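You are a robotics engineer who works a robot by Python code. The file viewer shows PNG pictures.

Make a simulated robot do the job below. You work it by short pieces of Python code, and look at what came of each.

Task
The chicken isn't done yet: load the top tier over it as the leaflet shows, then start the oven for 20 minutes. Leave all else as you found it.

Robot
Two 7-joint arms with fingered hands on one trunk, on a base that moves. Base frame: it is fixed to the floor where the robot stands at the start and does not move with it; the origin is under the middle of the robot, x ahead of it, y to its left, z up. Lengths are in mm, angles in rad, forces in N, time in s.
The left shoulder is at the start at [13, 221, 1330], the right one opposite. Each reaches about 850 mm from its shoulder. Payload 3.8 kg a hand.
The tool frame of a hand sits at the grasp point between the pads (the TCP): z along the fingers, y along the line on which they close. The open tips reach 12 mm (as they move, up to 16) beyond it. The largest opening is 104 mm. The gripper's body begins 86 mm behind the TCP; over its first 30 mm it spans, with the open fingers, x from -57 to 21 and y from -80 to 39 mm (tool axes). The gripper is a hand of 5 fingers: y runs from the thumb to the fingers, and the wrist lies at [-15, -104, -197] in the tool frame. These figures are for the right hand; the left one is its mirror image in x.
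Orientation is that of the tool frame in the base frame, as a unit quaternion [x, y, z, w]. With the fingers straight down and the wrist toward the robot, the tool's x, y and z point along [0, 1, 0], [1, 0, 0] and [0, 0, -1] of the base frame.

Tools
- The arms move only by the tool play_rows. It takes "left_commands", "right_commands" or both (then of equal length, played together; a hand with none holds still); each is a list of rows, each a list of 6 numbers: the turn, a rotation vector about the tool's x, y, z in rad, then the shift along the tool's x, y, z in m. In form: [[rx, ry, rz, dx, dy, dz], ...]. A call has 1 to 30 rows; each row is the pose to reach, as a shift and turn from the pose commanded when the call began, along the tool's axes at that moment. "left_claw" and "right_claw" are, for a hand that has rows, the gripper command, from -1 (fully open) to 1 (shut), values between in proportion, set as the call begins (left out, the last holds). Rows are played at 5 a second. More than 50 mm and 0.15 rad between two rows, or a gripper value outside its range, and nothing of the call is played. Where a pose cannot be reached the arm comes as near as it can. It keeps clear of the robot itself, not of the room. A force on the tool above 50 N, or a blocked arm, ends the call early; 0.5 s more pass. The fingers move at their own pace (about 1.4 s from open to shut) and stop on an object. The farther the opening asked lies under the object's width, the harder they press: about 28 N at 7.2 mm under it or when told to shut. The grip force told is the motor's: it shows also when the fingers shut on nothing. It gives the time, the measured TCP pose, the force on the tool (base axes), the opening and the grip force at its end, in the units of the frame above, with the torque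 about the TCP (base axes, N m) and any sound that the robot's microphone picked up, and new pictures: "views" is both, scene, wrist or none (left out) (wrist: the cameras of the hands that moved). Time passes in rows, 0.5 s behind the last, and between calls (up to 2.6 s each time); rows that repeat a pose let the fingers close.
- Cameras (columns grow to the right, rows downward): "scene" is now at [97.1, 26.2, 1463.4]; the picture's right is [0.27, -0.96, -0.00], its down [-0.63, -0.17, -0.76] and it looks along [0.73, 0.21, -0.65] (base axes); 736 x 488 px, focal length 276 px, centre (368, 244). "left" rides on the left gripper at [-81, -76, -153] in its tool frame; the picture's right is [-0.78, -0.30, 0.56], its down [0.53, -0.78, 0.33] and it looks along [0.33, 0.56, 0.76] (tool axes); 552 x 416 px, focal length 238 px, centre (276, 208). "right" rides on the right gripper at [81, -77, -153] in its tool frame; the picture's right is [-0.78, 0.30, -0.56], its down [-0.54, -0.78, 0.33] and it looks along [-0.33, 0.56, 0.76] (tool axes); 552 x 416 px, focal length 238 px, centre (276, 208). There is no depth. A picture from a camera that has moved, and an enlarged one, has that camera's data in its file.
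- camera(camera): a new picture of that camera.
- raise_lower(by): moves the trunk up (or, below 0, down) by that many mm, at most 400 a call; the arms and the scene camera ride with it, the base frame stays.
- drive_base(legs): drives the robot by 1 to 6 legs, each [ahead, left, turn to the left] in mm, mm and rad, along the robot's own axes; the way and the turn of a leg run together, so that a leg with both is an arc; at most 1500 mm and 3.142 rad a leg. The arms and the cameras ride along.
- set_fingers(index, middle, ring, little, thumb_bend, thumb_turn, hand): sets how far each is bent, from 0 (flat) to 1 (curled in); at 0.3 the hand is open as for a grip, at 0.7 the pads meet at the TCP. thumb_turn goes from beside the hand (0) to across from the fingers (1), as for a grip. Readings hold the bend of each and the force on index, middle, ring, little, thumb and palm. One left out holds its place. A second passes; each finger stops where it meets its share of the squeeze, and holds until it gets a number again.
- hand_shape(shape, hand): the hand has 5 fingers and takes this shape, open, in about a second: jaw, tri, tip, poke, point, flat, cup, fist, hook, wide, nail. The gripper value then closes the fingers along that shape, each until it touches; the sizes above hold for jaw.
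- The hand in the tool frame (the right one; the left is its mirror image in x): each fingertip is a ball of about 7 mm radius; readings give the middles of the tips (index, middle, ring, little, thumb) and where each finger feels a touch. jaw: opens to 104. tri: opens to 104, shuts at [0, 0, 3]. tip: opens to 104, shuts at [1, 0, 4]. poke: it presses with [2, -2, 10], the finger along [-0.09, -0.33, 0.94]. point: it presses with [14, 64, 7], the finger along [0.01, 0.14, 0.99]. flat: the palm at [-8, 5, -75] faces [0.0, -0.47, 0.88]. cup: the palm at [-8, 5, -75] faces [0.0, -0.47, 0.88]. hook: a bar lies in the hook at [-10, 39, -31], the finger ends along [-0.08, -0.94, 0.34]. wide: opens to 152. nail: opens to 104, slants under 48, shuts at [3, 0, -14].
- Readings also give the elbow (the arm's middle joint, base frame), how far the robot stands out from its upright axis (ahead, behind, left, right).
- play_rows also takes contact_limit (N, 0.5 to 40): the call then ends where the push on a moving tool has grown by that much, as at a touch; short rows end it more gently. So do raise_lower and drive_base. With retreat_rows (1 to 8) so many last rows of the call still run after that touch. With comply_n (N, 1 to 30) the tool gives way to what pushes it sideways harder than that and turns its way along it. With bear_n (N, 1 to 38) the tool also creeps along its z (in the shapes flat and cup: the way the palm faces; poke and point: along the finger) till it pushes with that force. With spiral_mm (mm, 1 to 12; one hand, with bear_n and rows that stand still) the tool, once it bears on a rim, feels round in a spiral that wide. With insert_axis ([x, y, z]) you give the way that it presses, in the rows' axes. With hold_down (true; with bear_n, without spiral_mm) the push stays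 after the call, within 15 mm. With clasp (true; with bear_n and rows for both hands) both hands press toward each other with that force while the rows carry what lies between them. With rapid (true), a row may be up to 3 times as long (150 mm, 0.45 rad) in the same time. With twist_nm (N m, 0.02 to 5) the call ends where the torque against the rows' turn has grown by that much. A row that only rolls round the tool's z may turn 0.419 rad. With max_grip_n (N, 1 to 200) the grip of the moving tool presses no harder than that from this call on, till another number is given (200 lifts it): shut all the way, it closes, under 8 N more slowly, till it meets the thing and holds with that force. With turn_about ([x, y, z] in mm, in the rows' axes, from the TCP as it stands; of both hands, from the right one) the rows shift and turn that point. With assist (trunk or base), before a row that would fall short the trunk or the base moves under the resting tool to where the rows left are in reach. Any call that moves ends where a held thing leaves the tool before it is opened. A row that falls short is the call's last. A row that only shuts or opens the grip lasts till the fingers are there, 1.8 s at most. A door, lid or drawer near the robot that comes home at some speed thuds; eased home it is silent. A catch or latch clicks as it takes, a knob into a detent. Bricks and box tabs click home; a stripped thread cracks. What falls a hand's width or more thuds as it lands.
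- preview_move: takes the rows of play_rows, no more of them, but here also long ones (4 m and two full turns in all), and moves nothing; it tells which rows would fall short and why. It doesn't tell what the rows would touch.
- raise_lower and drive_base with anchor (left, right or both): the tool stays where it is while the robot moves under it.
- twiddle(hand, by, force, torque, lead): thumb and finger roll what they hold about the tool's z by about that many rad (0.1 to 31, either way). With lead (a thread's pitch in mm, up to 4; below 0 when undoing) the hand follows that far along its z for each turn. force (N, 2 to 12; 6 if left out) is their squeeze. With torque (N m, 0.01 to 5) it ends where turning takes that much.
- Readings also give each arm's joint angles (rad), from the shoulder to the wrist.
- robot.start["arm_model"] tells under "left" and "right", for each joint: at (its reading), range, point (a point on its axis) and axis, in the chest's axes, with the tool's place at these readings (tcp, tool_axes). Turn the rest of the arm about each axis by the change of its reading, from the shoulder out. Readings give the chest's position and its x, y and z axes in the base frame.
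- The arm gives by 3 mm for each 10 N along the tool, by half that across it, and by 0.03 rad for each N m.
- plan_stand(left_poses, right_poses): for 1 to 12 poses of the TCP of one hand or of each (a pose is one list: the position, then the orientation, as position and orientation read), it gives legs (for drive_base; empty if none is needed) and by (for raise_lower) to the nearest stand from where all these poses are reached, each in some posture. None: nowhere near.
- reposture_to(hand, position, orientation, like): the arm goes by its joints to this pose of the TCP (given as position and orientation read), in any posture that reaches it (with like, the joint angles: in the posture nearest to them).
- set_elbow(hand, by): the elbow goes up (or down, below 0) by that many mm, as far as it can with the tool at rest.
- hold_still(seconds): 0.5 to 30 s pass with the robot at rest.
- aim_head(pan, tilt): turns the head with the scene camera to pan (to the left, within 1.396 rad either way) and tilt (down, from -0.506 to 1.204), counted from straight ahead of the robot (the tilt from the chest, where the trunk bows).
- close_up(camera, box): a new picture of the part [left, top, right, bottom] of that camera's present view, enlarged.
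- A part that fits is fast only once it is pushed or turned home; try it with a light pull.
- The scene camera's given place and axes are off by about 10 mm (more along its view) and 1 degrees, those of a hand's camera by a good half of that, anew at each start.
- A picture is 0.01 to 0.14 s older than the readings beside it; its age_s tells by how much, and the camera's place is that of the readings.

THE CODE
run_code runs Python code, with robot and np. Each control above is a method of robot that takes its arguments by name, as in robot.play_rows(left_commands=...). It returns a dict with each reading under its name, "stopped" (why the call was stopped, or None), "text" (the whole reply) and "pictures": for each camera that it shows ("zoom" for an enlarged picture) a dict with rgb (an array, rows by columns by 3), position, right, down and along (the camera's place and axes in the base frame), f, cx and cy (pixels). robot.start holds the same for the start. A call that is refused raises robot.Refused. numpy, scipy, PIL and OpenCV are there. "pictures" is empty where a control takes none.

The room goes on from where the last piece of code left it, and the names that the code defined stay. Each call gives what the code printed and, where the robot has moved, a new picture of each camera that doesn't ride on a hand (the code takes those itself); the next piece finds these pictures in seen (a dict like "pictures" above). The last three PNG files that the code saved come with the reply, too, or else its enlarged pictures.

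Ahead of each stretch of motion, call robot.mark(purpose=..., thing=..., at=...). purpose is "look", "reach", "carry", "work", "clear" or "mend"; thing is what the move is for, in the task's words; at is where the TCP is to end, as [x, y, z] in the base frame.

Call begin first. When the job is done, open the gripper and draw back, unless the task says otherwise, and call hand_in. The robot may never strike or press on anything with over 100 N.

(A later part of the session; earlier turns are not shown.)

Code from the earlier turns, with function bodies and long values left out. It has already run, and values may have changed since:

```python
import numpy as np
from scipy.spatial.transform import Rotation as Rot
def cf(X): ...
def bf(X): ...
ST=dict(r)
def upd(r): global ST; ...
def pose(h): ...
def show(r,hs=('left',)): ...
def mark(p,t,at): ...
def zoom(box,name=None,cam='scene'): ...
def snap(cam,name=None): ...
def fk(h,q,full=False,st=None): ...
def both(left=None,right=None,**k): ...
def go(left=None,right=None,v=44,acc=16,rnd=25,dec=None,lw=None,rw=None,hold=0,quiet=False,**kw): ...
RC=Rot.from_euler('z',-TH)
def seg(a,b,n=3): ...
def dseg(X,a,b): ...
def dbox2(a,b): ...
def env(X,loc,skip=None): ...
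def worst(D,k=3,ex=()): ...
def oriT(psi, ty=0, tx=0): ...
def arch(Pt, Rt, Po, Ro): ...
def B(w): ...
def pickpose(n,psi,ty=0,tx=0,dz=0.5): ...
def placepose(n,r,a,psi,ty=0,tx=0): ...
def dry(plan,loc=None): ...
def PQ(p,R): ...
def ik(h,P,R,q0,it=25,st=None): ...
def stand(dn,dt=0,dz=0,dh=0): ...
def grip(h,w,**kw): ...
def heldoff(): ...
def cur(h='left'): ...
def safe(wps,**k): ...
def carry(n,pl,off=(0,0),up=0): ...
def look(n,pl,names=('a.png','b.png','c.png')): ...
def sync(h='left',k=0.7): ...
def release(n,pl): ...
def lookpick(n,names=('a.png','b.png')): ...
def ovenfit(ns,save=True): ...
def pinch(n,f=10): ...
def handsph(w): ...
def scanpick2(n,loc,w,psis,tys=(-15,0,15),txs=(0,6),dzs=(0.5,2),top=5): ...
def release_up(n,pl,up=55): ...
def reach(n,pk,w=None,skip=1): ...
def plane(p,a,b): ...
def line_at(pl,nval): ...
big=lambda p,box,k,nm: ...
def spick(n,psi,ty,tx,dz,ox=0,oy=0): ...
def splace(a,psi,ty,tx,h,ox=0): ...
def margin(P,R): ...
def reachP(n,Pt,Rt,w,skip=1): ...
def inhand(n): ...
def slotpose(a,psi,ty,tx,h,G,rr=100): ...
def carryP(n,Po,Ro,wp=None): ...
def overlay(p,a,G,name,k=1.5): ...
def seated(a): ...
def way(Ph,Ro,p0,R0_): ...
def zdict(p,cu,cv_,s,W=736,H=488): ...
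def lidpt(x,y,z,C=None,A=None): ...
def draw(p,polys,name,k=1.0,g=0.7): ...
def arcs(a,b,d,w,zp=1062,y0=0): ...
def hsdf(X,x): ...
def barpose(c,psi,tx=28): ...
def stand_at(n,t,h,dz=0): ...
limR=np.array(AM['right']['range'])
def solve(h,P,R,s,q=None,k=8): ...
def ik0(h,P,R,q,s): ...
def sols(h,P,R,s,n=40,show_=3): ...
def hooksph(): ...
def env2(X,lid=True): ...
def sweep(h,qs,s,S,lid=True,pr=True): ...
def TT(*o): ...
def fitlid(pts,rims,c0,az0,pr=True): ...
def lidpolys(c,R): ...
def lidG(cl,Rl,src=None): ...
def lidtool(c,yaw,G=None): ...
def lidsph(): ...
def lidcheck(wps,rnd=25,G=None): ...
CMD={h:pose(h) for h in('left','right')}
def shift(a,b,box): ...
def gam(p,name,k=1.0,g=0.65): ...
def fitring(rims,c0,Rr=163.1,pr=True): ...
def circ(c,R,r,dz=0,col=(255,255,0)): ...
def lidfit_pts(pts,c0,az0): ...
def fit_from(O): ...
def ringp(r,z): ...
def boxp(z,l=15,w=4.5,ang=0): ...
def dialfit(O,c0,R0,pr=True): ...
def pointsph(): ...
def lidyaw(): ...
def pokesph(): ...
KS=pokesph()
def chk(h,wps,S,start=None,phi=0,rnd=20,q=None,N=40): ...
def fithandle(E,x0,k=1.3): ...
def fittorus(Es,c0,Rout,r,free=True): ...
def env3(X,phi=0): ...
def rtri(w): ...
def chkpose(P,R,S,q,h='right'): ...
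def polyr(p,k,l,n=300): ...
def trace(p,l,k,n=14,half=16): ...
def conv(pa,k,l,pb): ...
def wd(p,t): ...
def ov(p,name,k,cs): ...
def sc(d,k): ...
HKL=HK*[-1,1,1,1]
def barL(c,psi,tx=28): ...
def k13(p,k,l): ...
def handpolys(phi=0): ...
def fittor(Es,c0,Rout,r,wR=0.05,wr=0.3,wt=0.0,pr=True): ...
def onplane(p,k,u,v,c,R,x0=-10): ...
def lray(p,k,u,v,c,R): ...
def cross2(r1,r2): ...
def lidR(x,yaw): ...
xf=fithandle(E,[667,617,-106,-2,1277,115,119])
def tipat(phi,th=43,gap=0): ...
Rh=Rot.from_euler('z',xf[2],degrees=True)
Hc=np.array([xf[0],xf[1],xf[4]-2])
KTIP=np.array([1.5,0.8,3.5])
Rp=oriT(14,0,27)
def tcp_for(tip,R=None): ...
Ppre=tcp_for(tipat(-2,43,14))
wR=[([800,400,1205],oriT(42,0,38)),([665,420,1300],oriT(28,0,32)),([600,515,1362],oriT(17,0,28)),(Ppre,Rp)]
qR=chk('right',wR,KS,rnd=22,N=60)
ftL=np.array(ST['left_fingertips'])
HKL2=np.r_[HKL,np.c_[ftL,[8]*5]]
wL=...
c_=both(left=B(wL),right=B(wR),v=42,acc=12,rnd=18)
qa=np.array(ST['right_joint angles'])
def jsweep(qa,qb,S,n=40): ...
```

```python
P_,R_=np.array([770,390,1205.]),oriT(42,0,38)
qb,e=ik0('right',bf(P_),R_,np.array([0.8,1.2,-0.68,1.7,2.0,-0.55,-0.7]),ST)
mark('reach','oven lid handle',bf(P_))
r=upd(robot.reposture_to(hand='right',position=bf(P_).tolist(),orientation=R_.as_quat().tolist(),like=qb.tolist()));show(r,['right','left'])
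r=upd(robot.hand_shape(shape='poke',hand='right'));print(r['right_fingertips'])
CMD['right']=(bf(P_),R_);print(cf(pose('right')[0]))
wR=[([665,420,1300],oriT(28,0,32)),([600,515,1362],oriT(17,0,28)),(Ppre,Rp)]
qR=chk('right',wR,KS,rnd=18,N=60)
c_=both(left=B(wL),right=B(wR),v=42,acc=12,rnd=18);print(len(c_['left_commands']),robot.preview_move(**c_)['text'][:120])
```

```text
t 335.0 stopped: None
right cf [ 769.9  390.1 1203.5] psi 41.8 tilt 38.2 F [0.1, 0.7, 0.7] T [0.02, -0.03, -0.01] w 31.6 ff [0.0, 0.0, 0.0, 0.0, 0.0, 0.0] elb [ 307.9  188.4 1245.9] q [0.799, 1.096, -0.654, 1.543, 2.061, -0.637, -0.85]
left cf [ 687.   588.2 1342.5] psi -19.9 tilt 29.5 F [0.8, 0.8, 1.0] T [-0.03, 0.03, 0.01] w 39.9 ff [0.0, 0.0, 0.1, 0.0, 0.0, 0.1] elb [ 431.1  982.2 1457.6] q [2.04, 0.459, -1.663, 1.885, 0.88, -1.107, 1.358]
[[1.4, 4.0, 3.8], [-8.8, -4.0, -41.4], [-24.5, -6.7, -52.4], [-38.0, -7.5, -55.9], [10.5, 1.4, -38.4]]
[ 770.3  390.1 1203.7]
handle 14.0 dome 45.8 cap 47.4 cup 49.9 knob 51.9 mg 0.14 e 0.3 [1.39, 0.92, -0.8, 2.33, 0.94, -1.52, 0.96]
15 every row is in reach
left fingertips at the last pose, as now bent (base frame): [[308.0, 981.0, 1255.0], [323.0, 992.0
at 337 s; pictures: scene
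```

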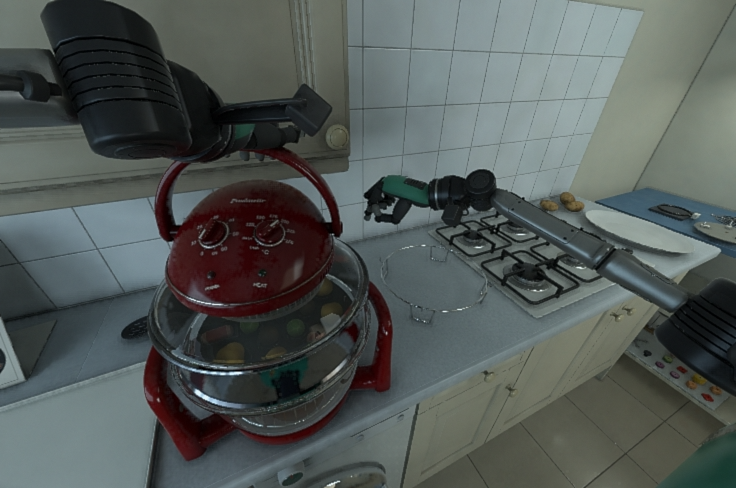

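```python
wL=[([687,589,1403],oriT(-20,0,29)),([650,640,1422],oriT(-26,0,27)),([560,810,1370],oriT(-44,0,20)),([565,880,1230],oriT(-55,0,15))]
mark('reach','oven lid handle',bf(Ppre))
r=go(left=B(wL),right=B(wR),v=42,acc=10,rnd=15,hold=1)
print(r['right_fingertips'])
pl=snap('left','l.png');pr=snap('right','r.png')
```

```text
left err [-0.9  2.1  0.1] ang 0.009
right err [ 0.  -0.4  0.1] ang 0.004
t 340.5 stopped: None
left cf [ 564.1  882.1 1230.1] psi -54.9 tilt 14.7 F [0.1, 0.4, 0.6] T [-0.01, 0.01, -0.04] w 39.9 ff [0.0, 0.0, 0.1, 0.0, 0.0, 0.1] elb [ 204.8 1176.2 1339.6] q [1.745, 1.6, -1.536, 2.19, 2.04, -0.895, -0.459]
right cf [ 608.3  551.6 1363.5] psi 14.3 tilt 27.0 F [-0.4, -0.5, 0.5] T [-0.02, 0.0, 0.01] w 0.0 ff [0.1, 0.1, 0.0, 0.0, 0.1, 0.0] elb [ 378.1  218.6 1320.3] q [1.407, 0.922, -0.806, 2.328, 0.948, -1.518, 0.955]
[[3.0, 0.9, 2.8], [-9.4, -3.6, -46.4], [-25.4, -6.5, -55.0], [-37.0, -8.3, -62.1], [5.6, -3.1, -40.6]]
at 340 s; pictures: scene, l.png, r.png
```

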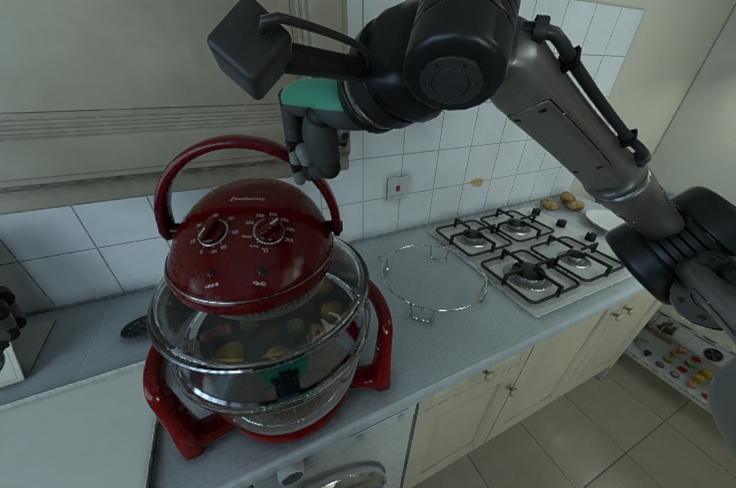

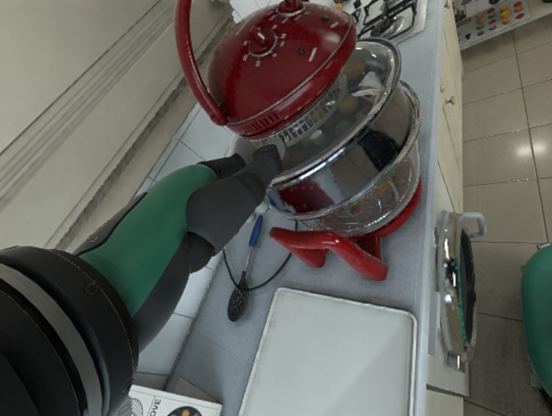

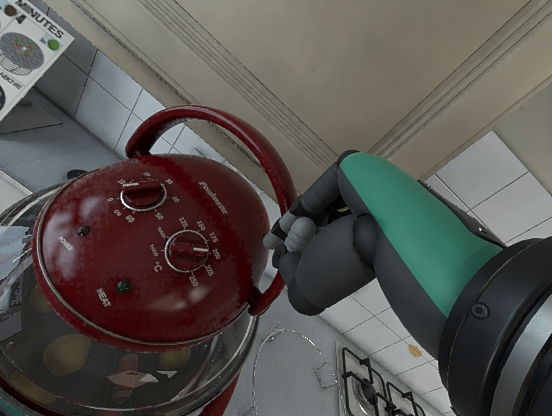

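```python
KTIP=np.array(ST['right_fingertips'][0])
s23=zoom((240,125,360,245));r23=zoom((170,95,330,330),None,'right')
def handpolys(phi=0):
    f=np.radians(phi+xf[3]);o=[]
    for s in(-13.2,13.2):
        for e,col in((-5.6,(0,255,255)),(5.6,(255,255,0))):
            o.append(([Hc+Rh.apply([(xf[5]-e)*np.cos(t),(xf[6]-e)*np.sin(t)*np.sin(f)+s*np.cos(f),(xf[6]-e)*np.sin(t)*np.cos(f)-s*np.sin(f)]) for t in np.linspace(0,np.pi/2,30)],col))
    return o
path=[([tipat(-2,43,14)]+[tipat(p) for p in range(-2,91,4)],(0,255,0))]
draw(s23,handpolys()+path,'z1.png',1.6);draw(r23,handpolys()+path,'z2.png',2)
```

```text
at 340 s; pictures: z1.png, z2.png
```

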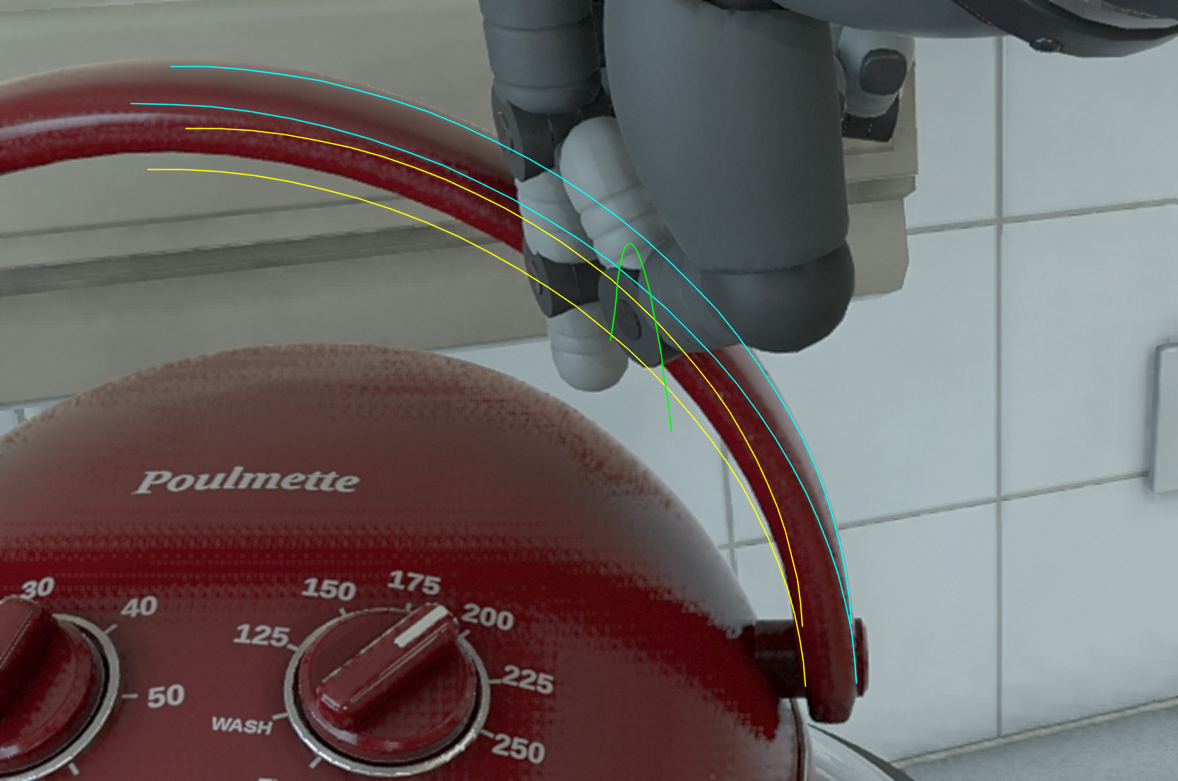

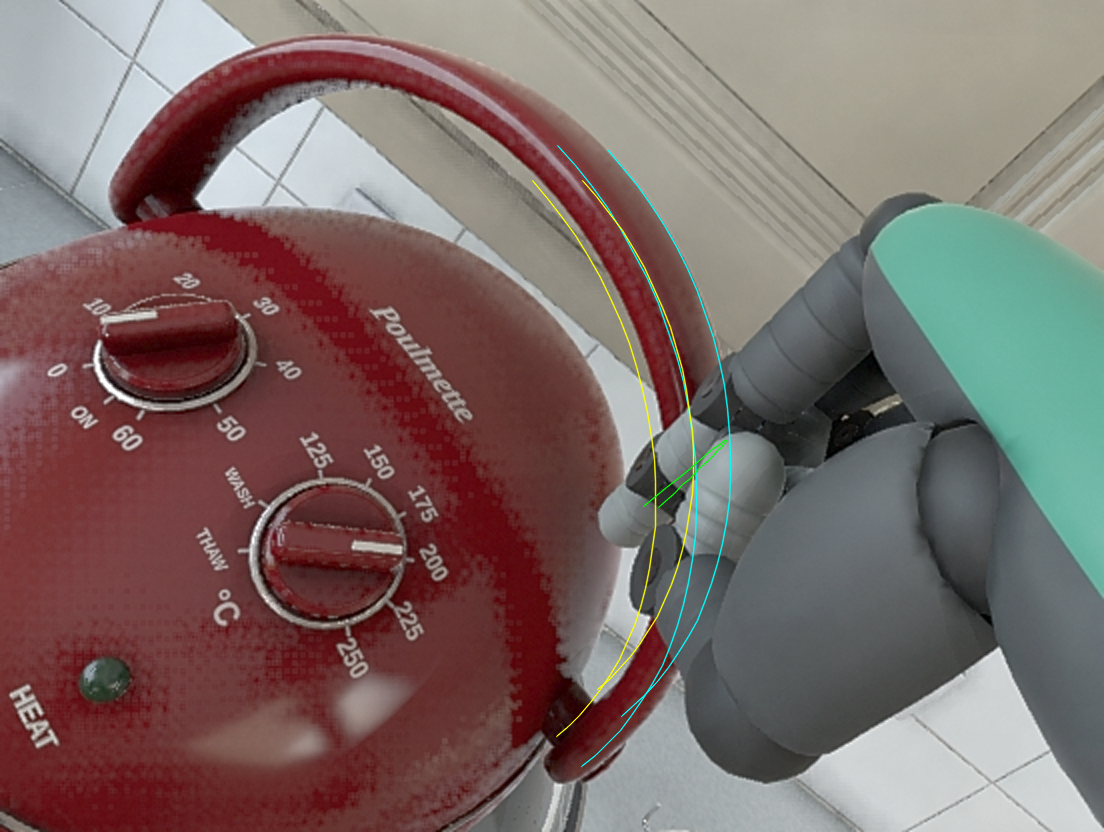

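```python
def tipat(phi,th=43,gap=0):
    x=(xf[5]+2.5)*np.sin(np.radians(th));r=(xf[6]+2.5)*np.cos(np.radians(th));f=np.radians(phi);o=20.2+gap
    return Hc+Rh.apply([x,r*np.sin(f)-o*np.cos(f),r*np.cos(f)+o*np.sin(f)])
wF=[(tcp_for(tipat(p)),Rp) for p in range(-2,47,4)]
mark('work','oven lid handle',bf(wF[-1][0]))
r=go(right=B(wF),v=7,acc=4,rnd=0,contact_limit=5)
pl=snap('left','l.png');pr=snap('right','r.png')
```

```text
right err [-0.2  0.9 -0.3] ang 0.004
t 344.7 stopped: None
right cf [ 692.6  525.1 1352.6] psi 14.3 tilt 27.0 F [0.0, 0.1, 0.1] T [-0.02, -0.01, -0.02] w 0.0 ff [0.5, 0.1, 0.0, 0.0, 0.0, 0.1] elb [ 381.6  221.8 1304.3] q [1.344, 0.899, -0.836, 2.075, 0.894, -1.33, 0.766]
  > right_touch: [[-2.4, 5.2, 10.2], -, -, -, -]
at 345 s; pictures: scene, l.png, r.png
```

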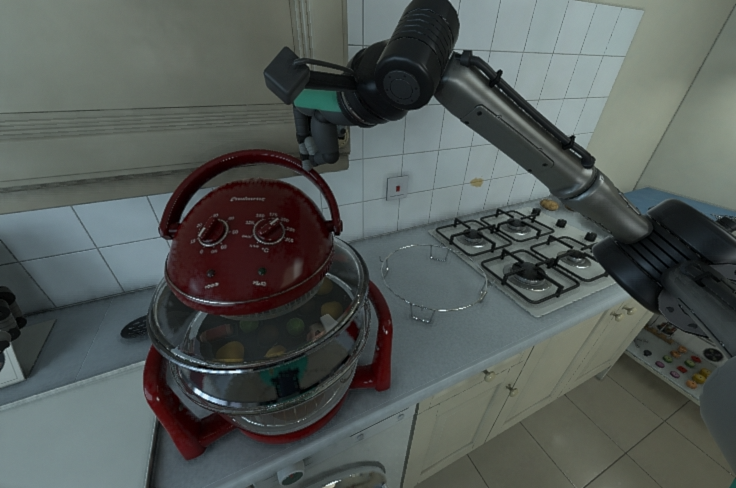

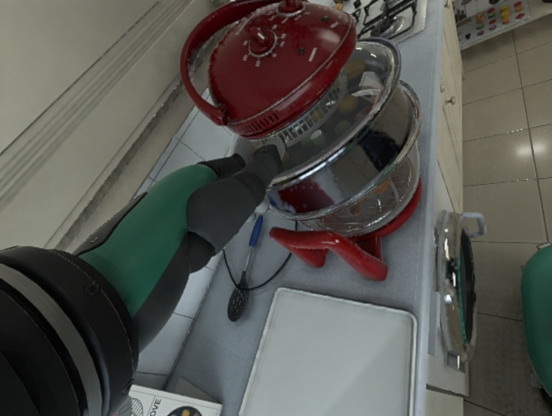

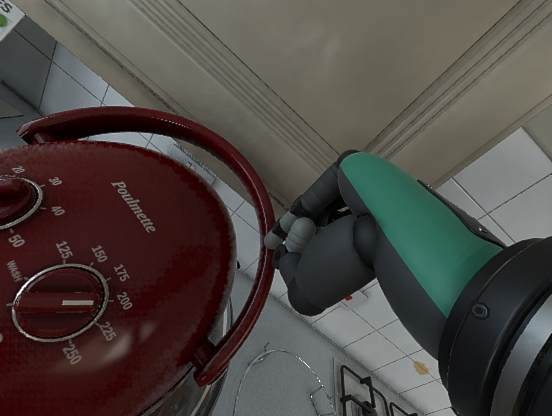

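```python
wF=[]
for p in range(50,101,4):
    R_=oriT(14-6*min(1,(p-46)/30),0,27+1*min(1,(p-46)/30));wF.append((tcp_for(tipat(p,44),R_),R_))
for w in (wF[4],wF[9],wF[-1]): print(chkpose(*w,np.delete(KS,6,0),np.array(ST['right_joint angles'])))
mark('work','oven lid handle',bf(wF[-3][0]))
r=go(right=B(wF),v=6,acc=4,dec=1,rnd=0,contact_limit=6)
print(r['text'][:300])
pl=snap('left','l.png');pr=snap('right','r.png')
```

```text
handle 4.7 ck 12.4 dome 32.9 cup 44.9 cap 59.8 mg 0.46 e 0 [1.31, 0.89, -0.88, 2.06, 0.78, -1.31, 0.83]
handle 0.9 ck 10.3 dome 10.5 cup 33.1 cap 45.3 mg 0.47 e 0 [1.25, 0.89, -0.91, 2.05, 0.69, -1.27, 0.87]
handle -6.2 dome -1.7 ck 16.4 cup 33.7 cap 34.5 mg 0.46 e 0 [1.21, 0.91, -0.93, 2.05, 0.65, -1.23, 0.89]
right err [-1.3  1.3 18.3] ang 0.008
t 348.4 stopped: stopped in row 14 (right hand): the force on the tool changed by as much as was asked; the commanded pose now lies on the row's line, as far along as the tool got
right cf [ 728.8  513.1 1301.9] psi 8.1 tilt 28.4 F [2.2, -0.3, 2.4] T [-0.02, 0.0, 0.01] w 0.0 ff [2.6, 0.1, 0.1, 0.0, 0.1, 0.0] elb [ 380.9  221.6 1287. ] q [1.244, 0.899, -0.915, 2.047, 0.684, -1.253, 0.874]
  > right_touch: [[3.7, 0.6, 9.0], -, -, -, -]
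  > heard: click
time_s: 348.4
left_position: [291.8, 1005.9, 1230.0]
left_orientation: [0.893, 0.432, 0.059, 0.114]
left_ft_force: [0.2, -1.1, 1.2]
left_wrist_torque: [0.0, 0.02, 0.01]
left_grip_width: 39.9
left_gripper_force: 0.0
left_shape: hook
left_bend: [0.6, 0.53, 0.58, 0.67, 0.78, 0.13]
left_finger forces: [
at 348 s; pictures: scene, l.png, r.png
```

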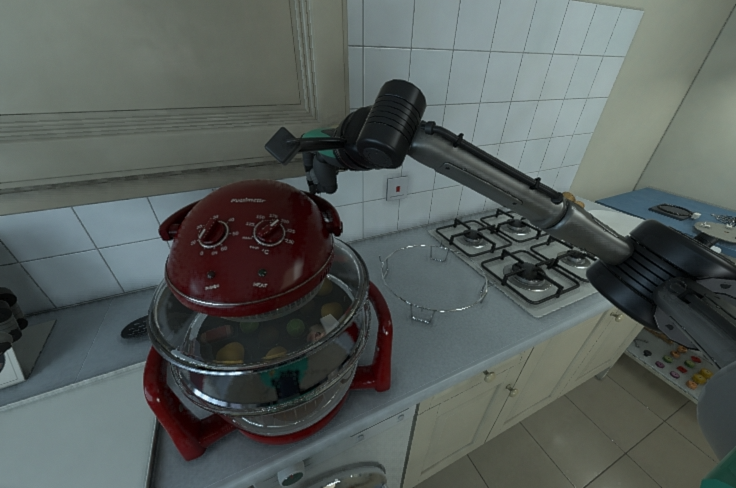

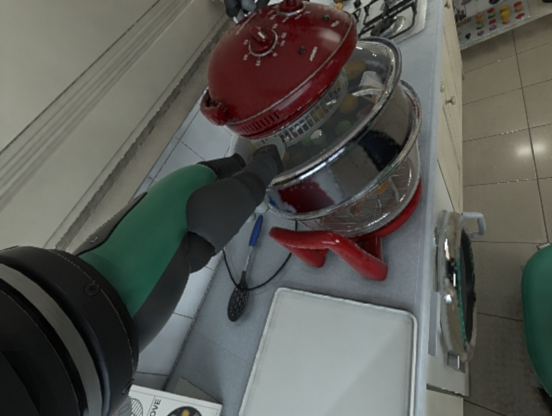

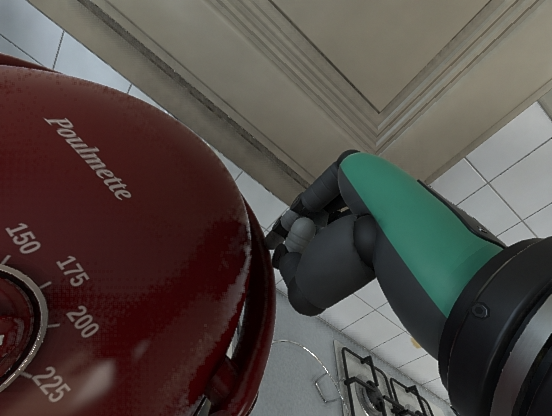

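```python
CMD['right']=pose('right')
wR=[([715,505,1325],oriT(10,0,28)),([665,430,1315],oriT(18,0,29)),([630,345,1240],oriT(25,0,30))]
chk('right',wR,KS,phi=90,rnd=12)
mark('clear','oven lid handle',bf(wR[-1][0]))
r=go(right=B(wR),v=36,acc=10,rnd=12)
mark('reach','oven timer',pose('left')[0])
r=upd(robot.hand_shape(shape='tri',hand='left'))
pl=snap('left','l.png');l9=zoom((200,0,440,250),None,'left');gam(l9,'z1.png',2.2,0.6)
s24=zoom((140,260,390,430));gam(s24,'z2.png',1.7,0.65)
```

```text
handle -0.2 ck 8.8 dome 9.4 cup 31.1 cap 46.4 mg 0.28 e 0.5 [0.99, 1.83, -0.98, 2.19, 1.78, -0.33, -0.09]
right err [-1.5 -0.8 -0.2] ang 0.008
t 350.9 stopped: None
right cf [ 628.5  344.2 1239.8] psi 24.7 tilt 29.7 F [-0.3, -0.2, 0.4] T [0.05, -0.02, -0.01] w 0.0 ff [0.0, 0.0, 0.0, 0.0, 0.1, 0.0] elb [ 151.9  149.5 1382.9] q [0.944, 1.838, -0.937, 2.197, 1.785, -0.328, -0.086]
at 352 s; pictures: scene, l.png, z1.png, z2.png
```

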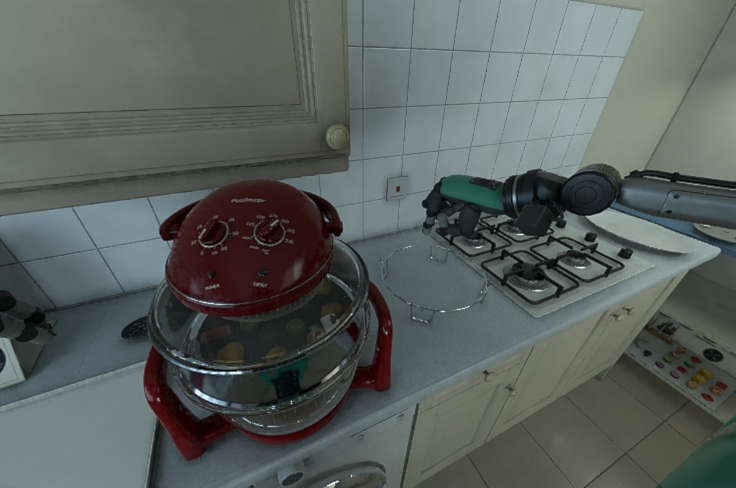

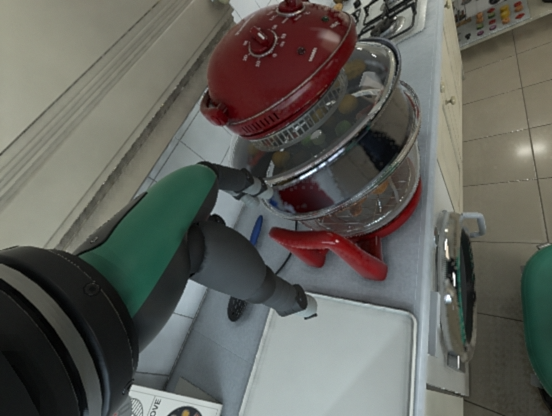

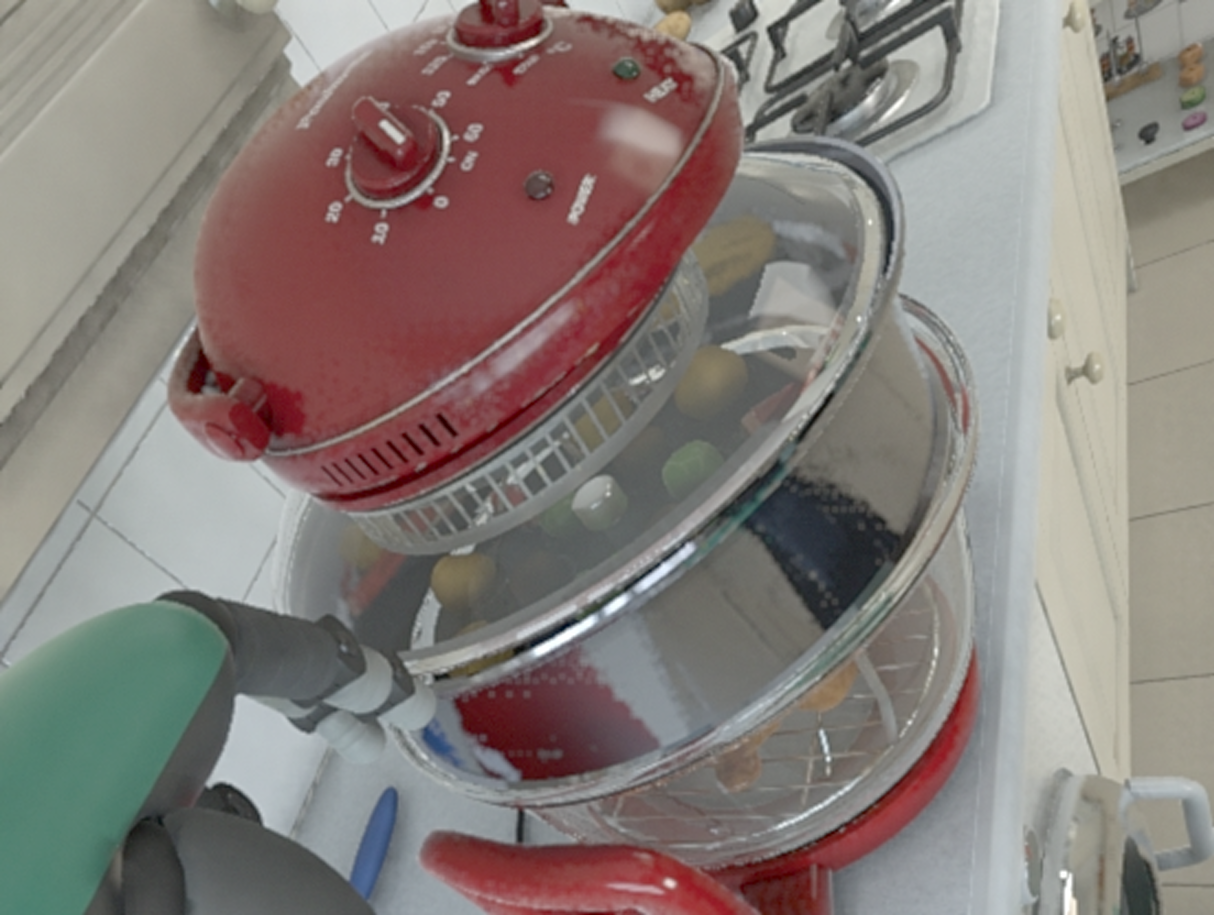

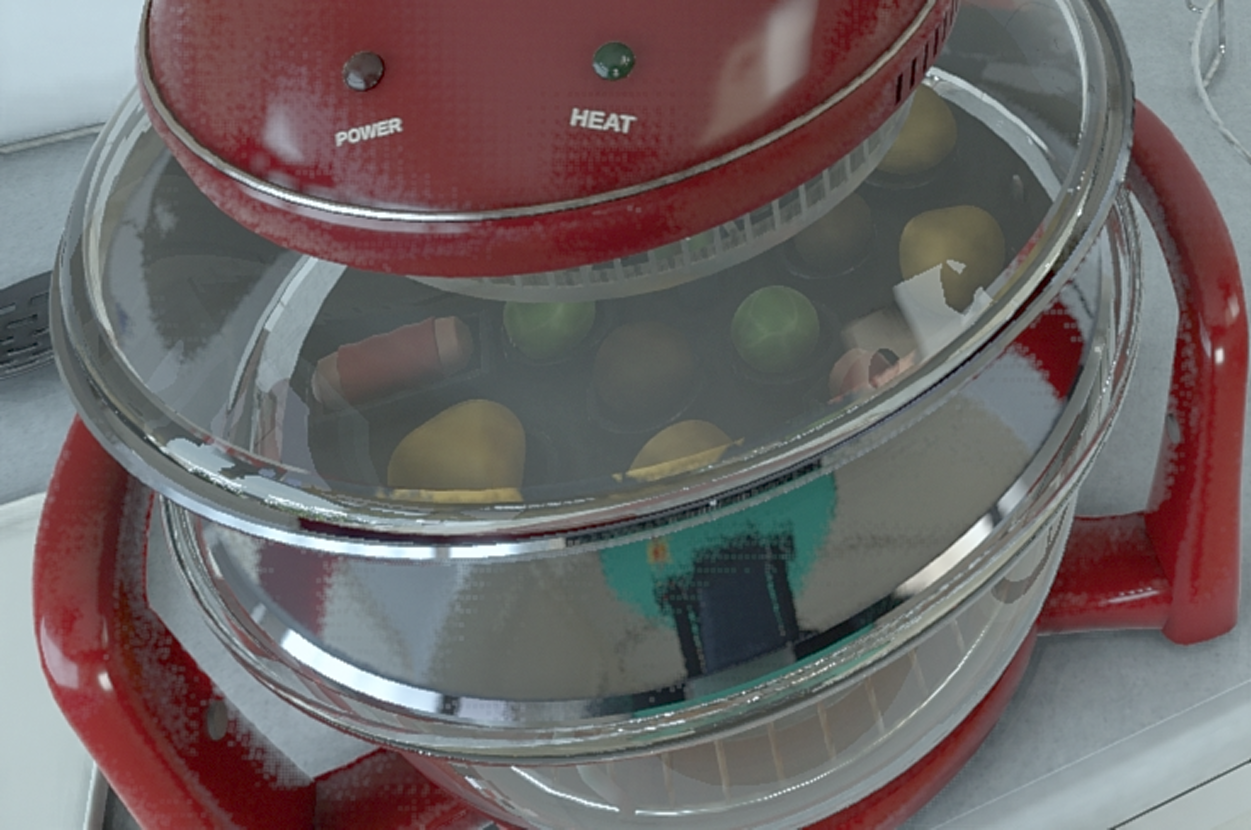

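```python
l10=zoom((265,130,355,205),None,'left');gam(l10,'z1.png',2.2,0.6)
l11=zoom((330,35,420,150),None,'left');gam(l11,'z2.png',2.2,0.6)
r24=zoom((0,120,250,416),None,'right');gam(r24,'z3.png',2.2,0.6)
```

```text
at 352 s; pictures: z1.png, z2.png, z3.png
```

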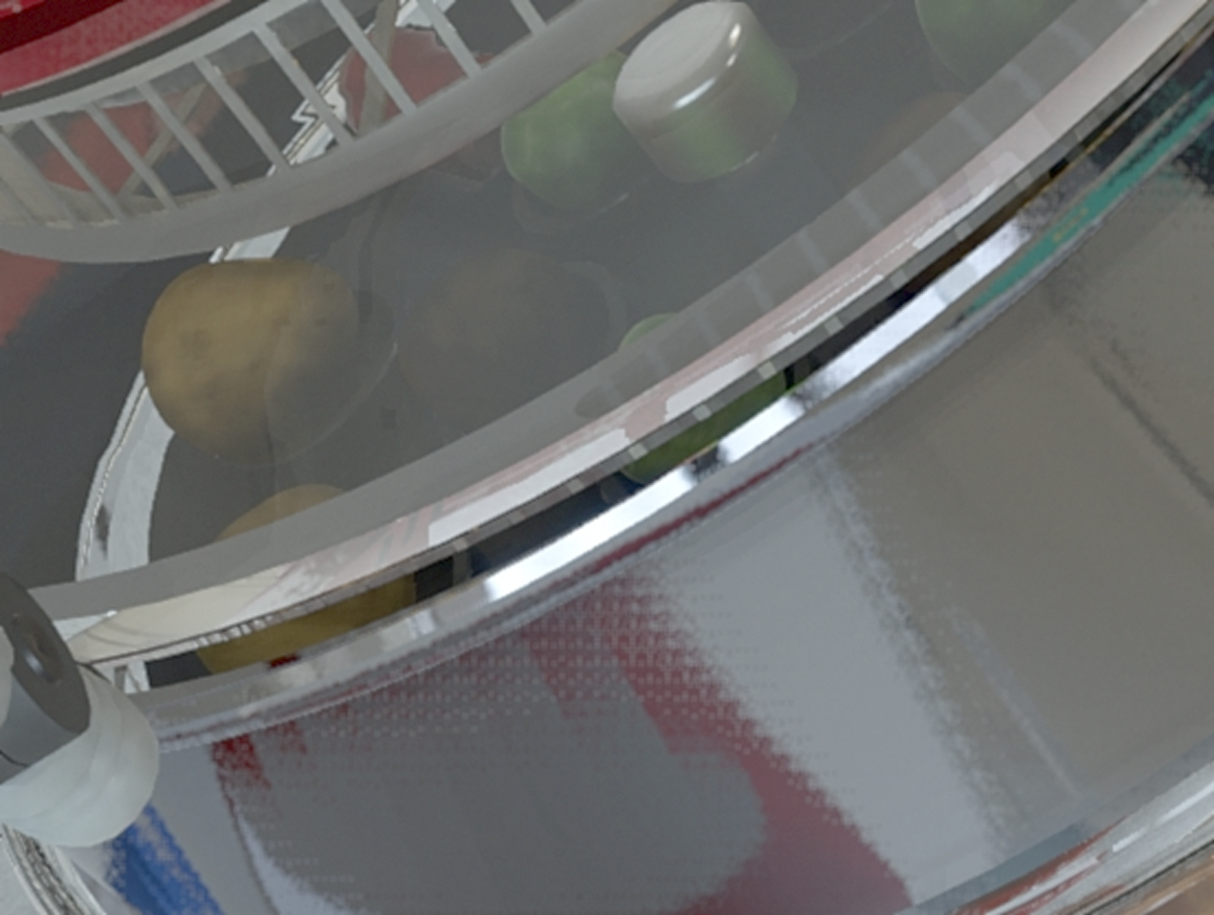

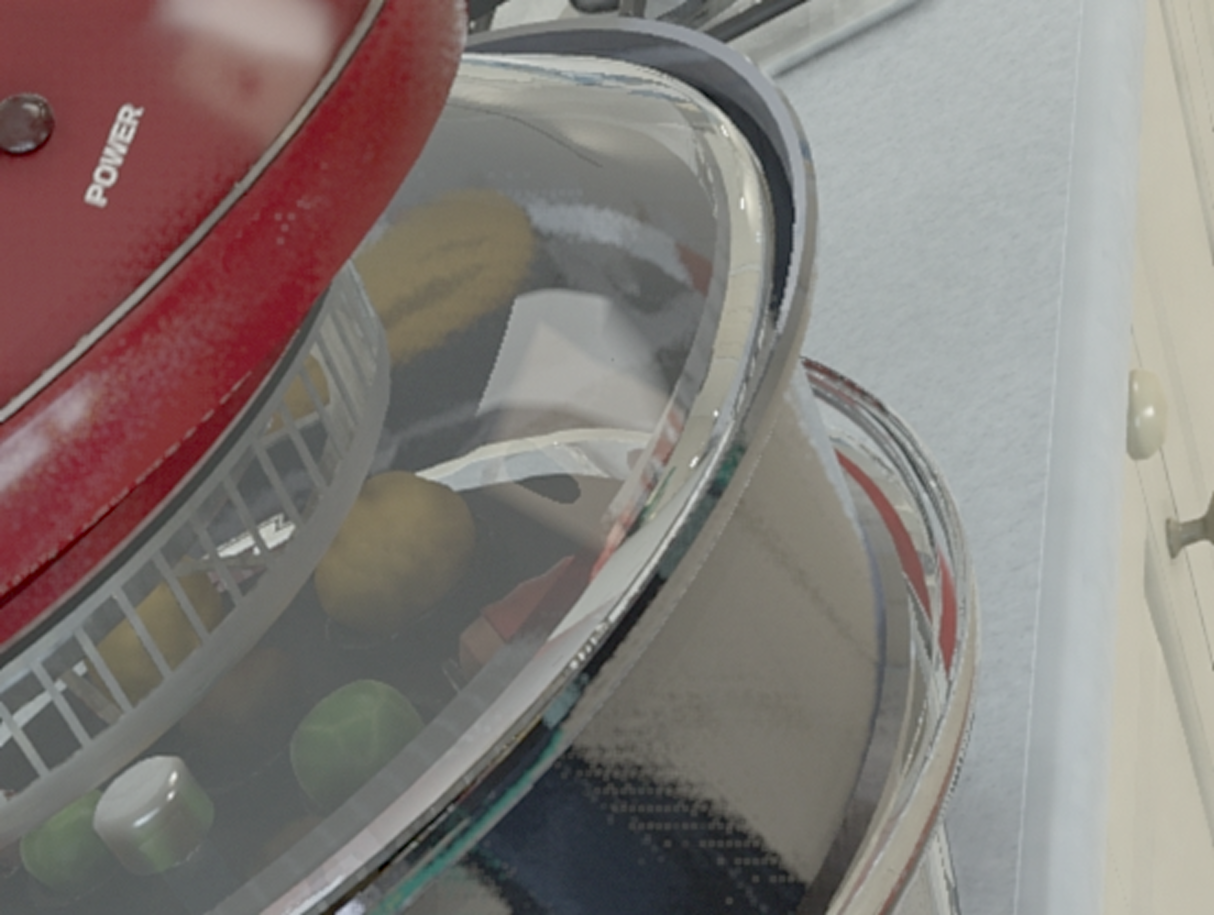

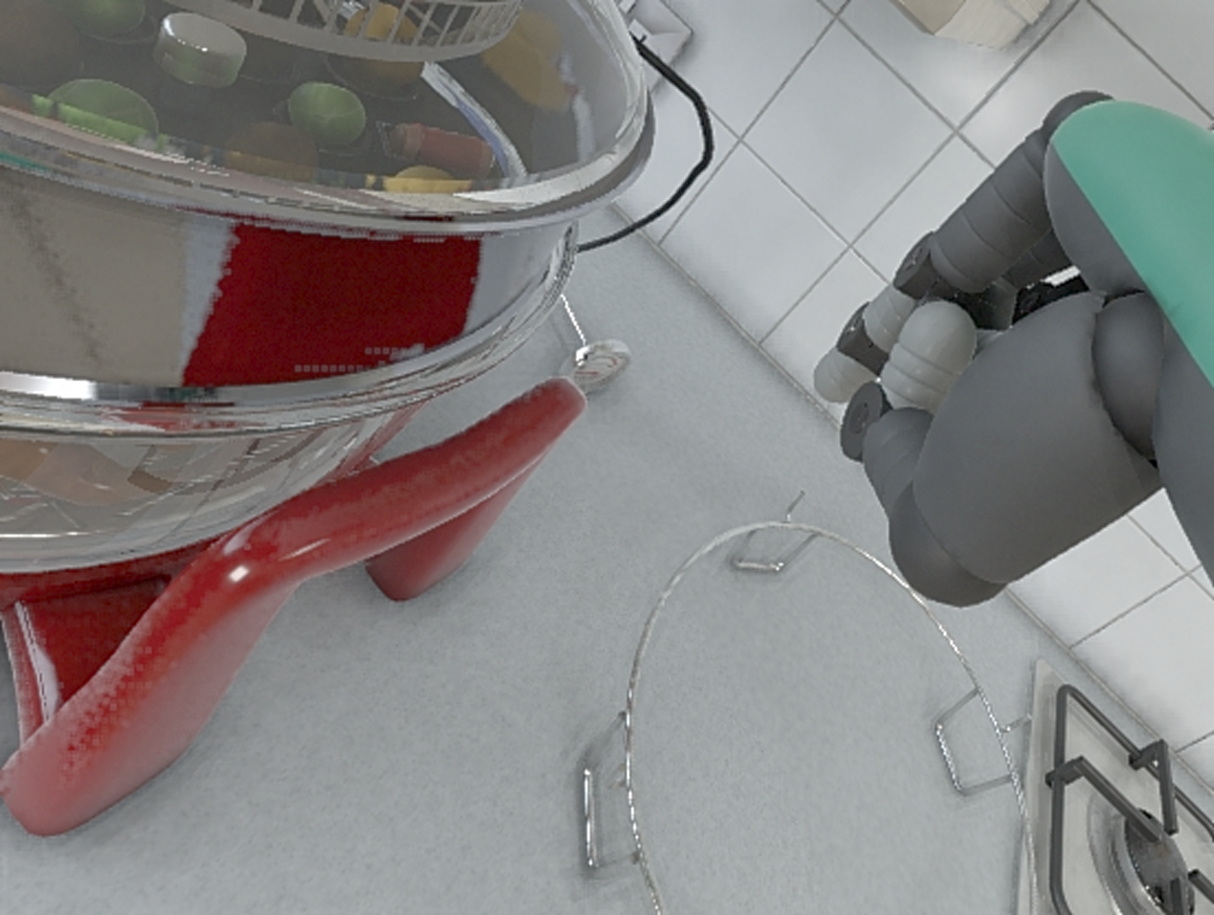

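```python
cl=np.array([674,620.3,1184.])
def atrim(az,r,z): return np.array([673.2+r*np.cos(np.radians(az)),619.9+r*np.sin(np.radians(az)),z])
Rn=oriT(-65,0,35);FT=np.array([0,32,4.])
def tcpn(p): return p-(RC*Rn).apply(FT)
Pn=tcpn(atrim(115,151,1208));print(Pn)
SL=np.array(handsph(50),float)
def chkL(P,R,S,q):
    X=np.array(P)+(RC*R).apply(S[:,:3]);D=env3(X,90);D['ring']=dbox2(np.hypot(X[:,0]-673,X[:,1]-618)-165,X[:,2]-1181);D['lh']=env(X,{})['hand']
    D={k:float((v-S[:,3]).min()) for k,v in D.items() if k!='glass'};q,e=ik0('left',bf(P),R,q,ST)
    print(worst(D,5),'mg %.2f e %.0f'%(np.minimum(q-limR[:,0],limR[:,1]-q).min(),e),q.round(2).tolist());return q
q_=chkL(Pn,Rn,SL,np.array(ST['left_joint angles']));chkL(Pn-[0,0,17],Rn,SL,q_)
CMD['left']=pose('left')
print(robot.preview_move(**both(left=B([(Pn+[-8,25,18],Rn),(Pn,Rn)])))['text'][:300])
```

```text
[ 597.3  782.6 1192.9]
dome 18.4 ring 21.0 handle 67.9 cap 77.6 lh 80.5 mg 0.31 e 0 [1.56, 1.4, -1.68, 2.12, 2.55, -0.45, -1.14]
ring 4.0 dome 23.7 lh 65.6 handle 68.6 cap 85.4 mg 0.27 e 0 [1.52, 1.4, -1.68, 2.11, 2.59, -0.43, -1.21]
every row is in reach
left fingertips at the last pose, as now bent (base frame): [[377.0, 877.0, 1225.0], [392.0, 888.0, 1225.0], [347.0, 962.0, 1233.0], [352.0, 975.0, 1239.0], [320.0, 951.0, 1159.0]]
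at 352 s; pictures: scene
```

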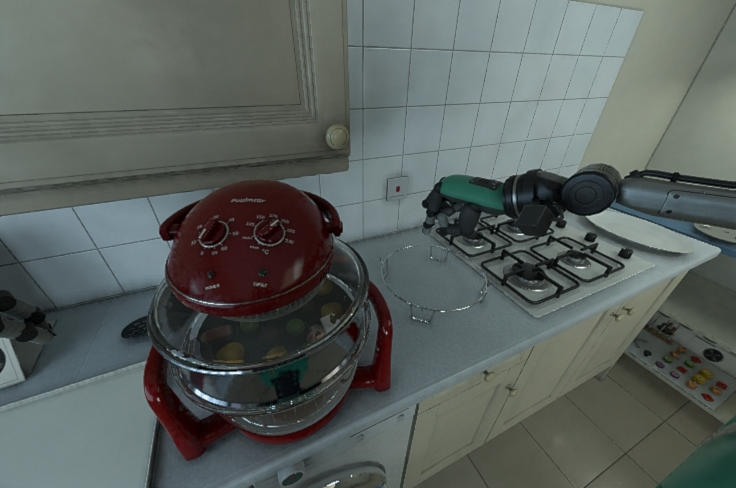

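```python
mark('mend','oven lid',bf(Pn-[0,0,14]))
r=go(left=B([(Pn+[-10,30,20],Rn),(Pn,Rn)]),v=24,acc=8,rnd=10,lw=50,quiet=True);print(r['left_fingertips'],cf(pose('left')[0]))
r=go(left=B([(Pn-[0,0,24],Rn)]),v=4,acc=3,contact_limit=5)
print(r['left_fingertips'])
pl=snap('left','l.png');s25=zoom((140,260,390,430));gam(s25,'z2.png',1.7,0.65)
```

```text
[[-9.0, 31.5, 4.0], [9.0, 31.7, 3.8], [26.2, -6.7, -55.5], [36.3, -8.7, -62.0], [-0.3, -33.0, 3.0]] [ 597.1  783.1 1193.5]
left err [ 1.6  1.2 16.7] ang 0.007
t 355.7 stopped: stopped in row 5 (left hand): the force on the tool changed by as much as was asked; the commanded pose now lies on the row's line, as far along as the tool got
left cf [ 599.   783.8 1185.6] psi -65.2 tilt 35.3 F [-0.4, 0.7, 1.4] T [-0.03, 0.0, 0.0] w 49.7 ff [1.2, 0.1, 0.1, 0.1, 0.0, 0.0] elb [ 263.6 1161.7 1328.5] q [1.494, 1.4, -1.63, 2.11, 2.58, -0.457, -1.183]
  > left_touch: [[-12.8, 33.6, 11.7], -, -, -, -]
[[-9.0, 31.5, 4.0], [9.0, 31.7, 3.8], [26.2, -6.7, -55.5], [36.3, -8.7, -62.0], [-0.3, -33.0, 3.0]]
at 356 s; pictures: scene, l.png, z2.png
```

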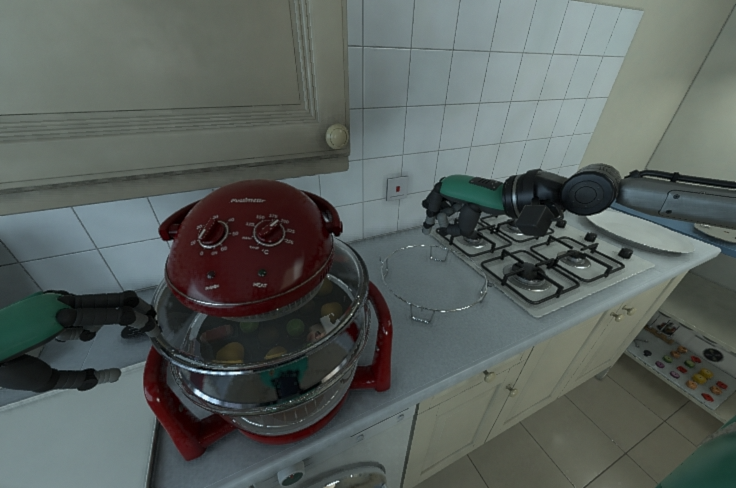

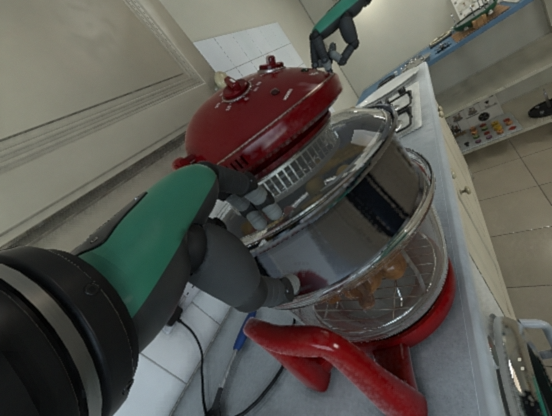

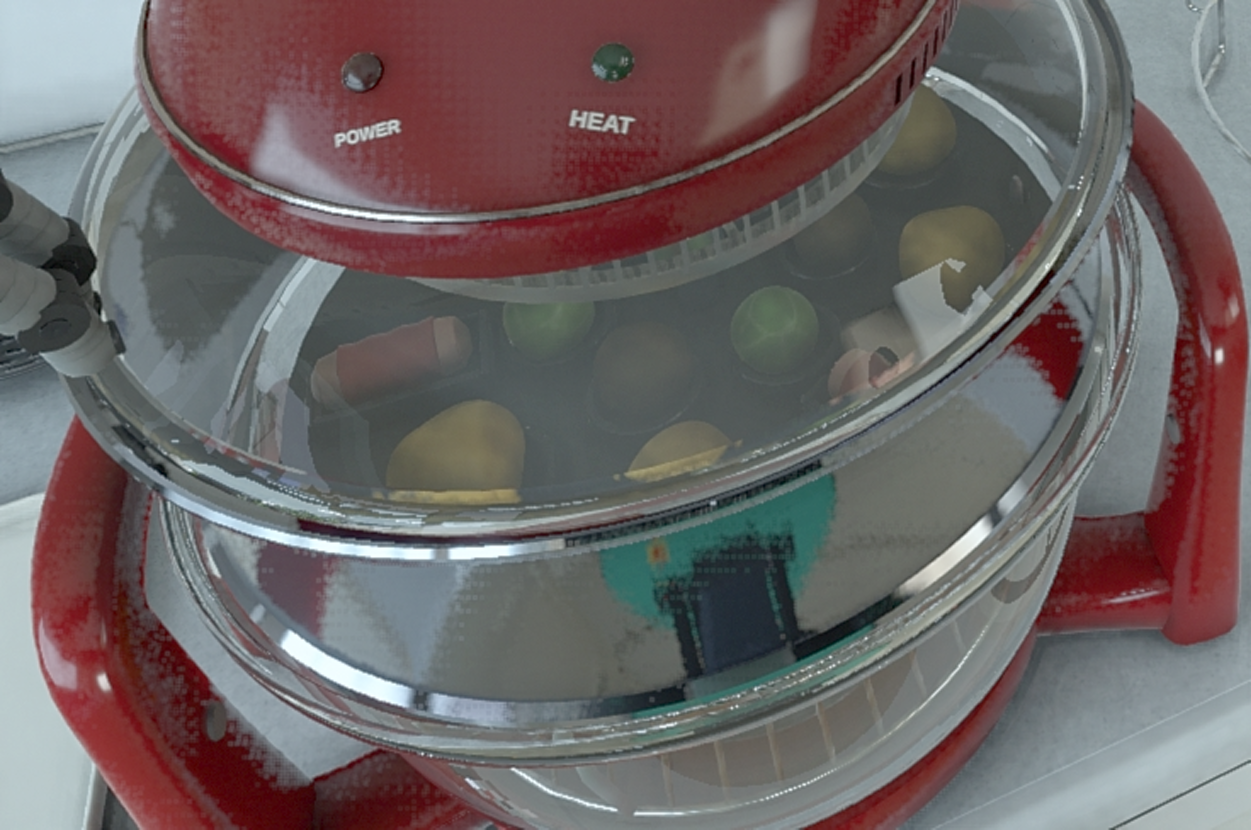

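```python
P0_,R0_=cur('left');dv=np.array([np.cos(np.radians(-105)),np.sin(np.radians(-105)),0])
w=[(P0_+[0,0,-2.5],R0_),(P0_+[0,0,-4]+3.5*dv,R0_),(P0_+[0,0,-5.5]+7.5*dv,R0_)]
mark('mend','oven lid',bf(w[-1][0]))
r=go(left=B(w),v=2,acc=2,rnd=0,hold=1,contact_limit=16)
print(r['left_fingertips'])
s26=zoom((140,260,390,430));gam(s26,'z2.png',1.7,0.65);l12=zoom((230,90,440,290),None,'left');gam(l12,'z1.png',2.2,0.6)
```

```text
left err [0.5 4.1 6.3] ang 0.026
t 357.8 stopped: stopped in row 7 (left hand): the force on the tool changed by as much as was asked; the commanded pose now lies on the row's line, as far along as the tool got
left cf [ 597.5  780.7 1186.4] psi -64.7 tilt 36.7 F [-1.9, 1.8, 2.4] T [-0.11, -0.07, -0.02] w 49.3 ff [4.0, 0.1, 0.0, 0.0, 0.0, 0.1] elb [ 263.2 1162.4 1322.8] q [1.464, 1.401, -1.611, 2.121, 2.615, -0.431, -1.22]
  > left_touch: [[-10.7, 35.1, 11.6], -, -, -, -]
[[-9.3, 32.4, 4.1], [9.0, 31.7, 3.8], [26.2, -6.7, -55.5], [36.3, -8.7, -62.0], [-0.3, -33.0, 3.0]]
at 358 s; pictures: scene, z2.png, z1.png
```

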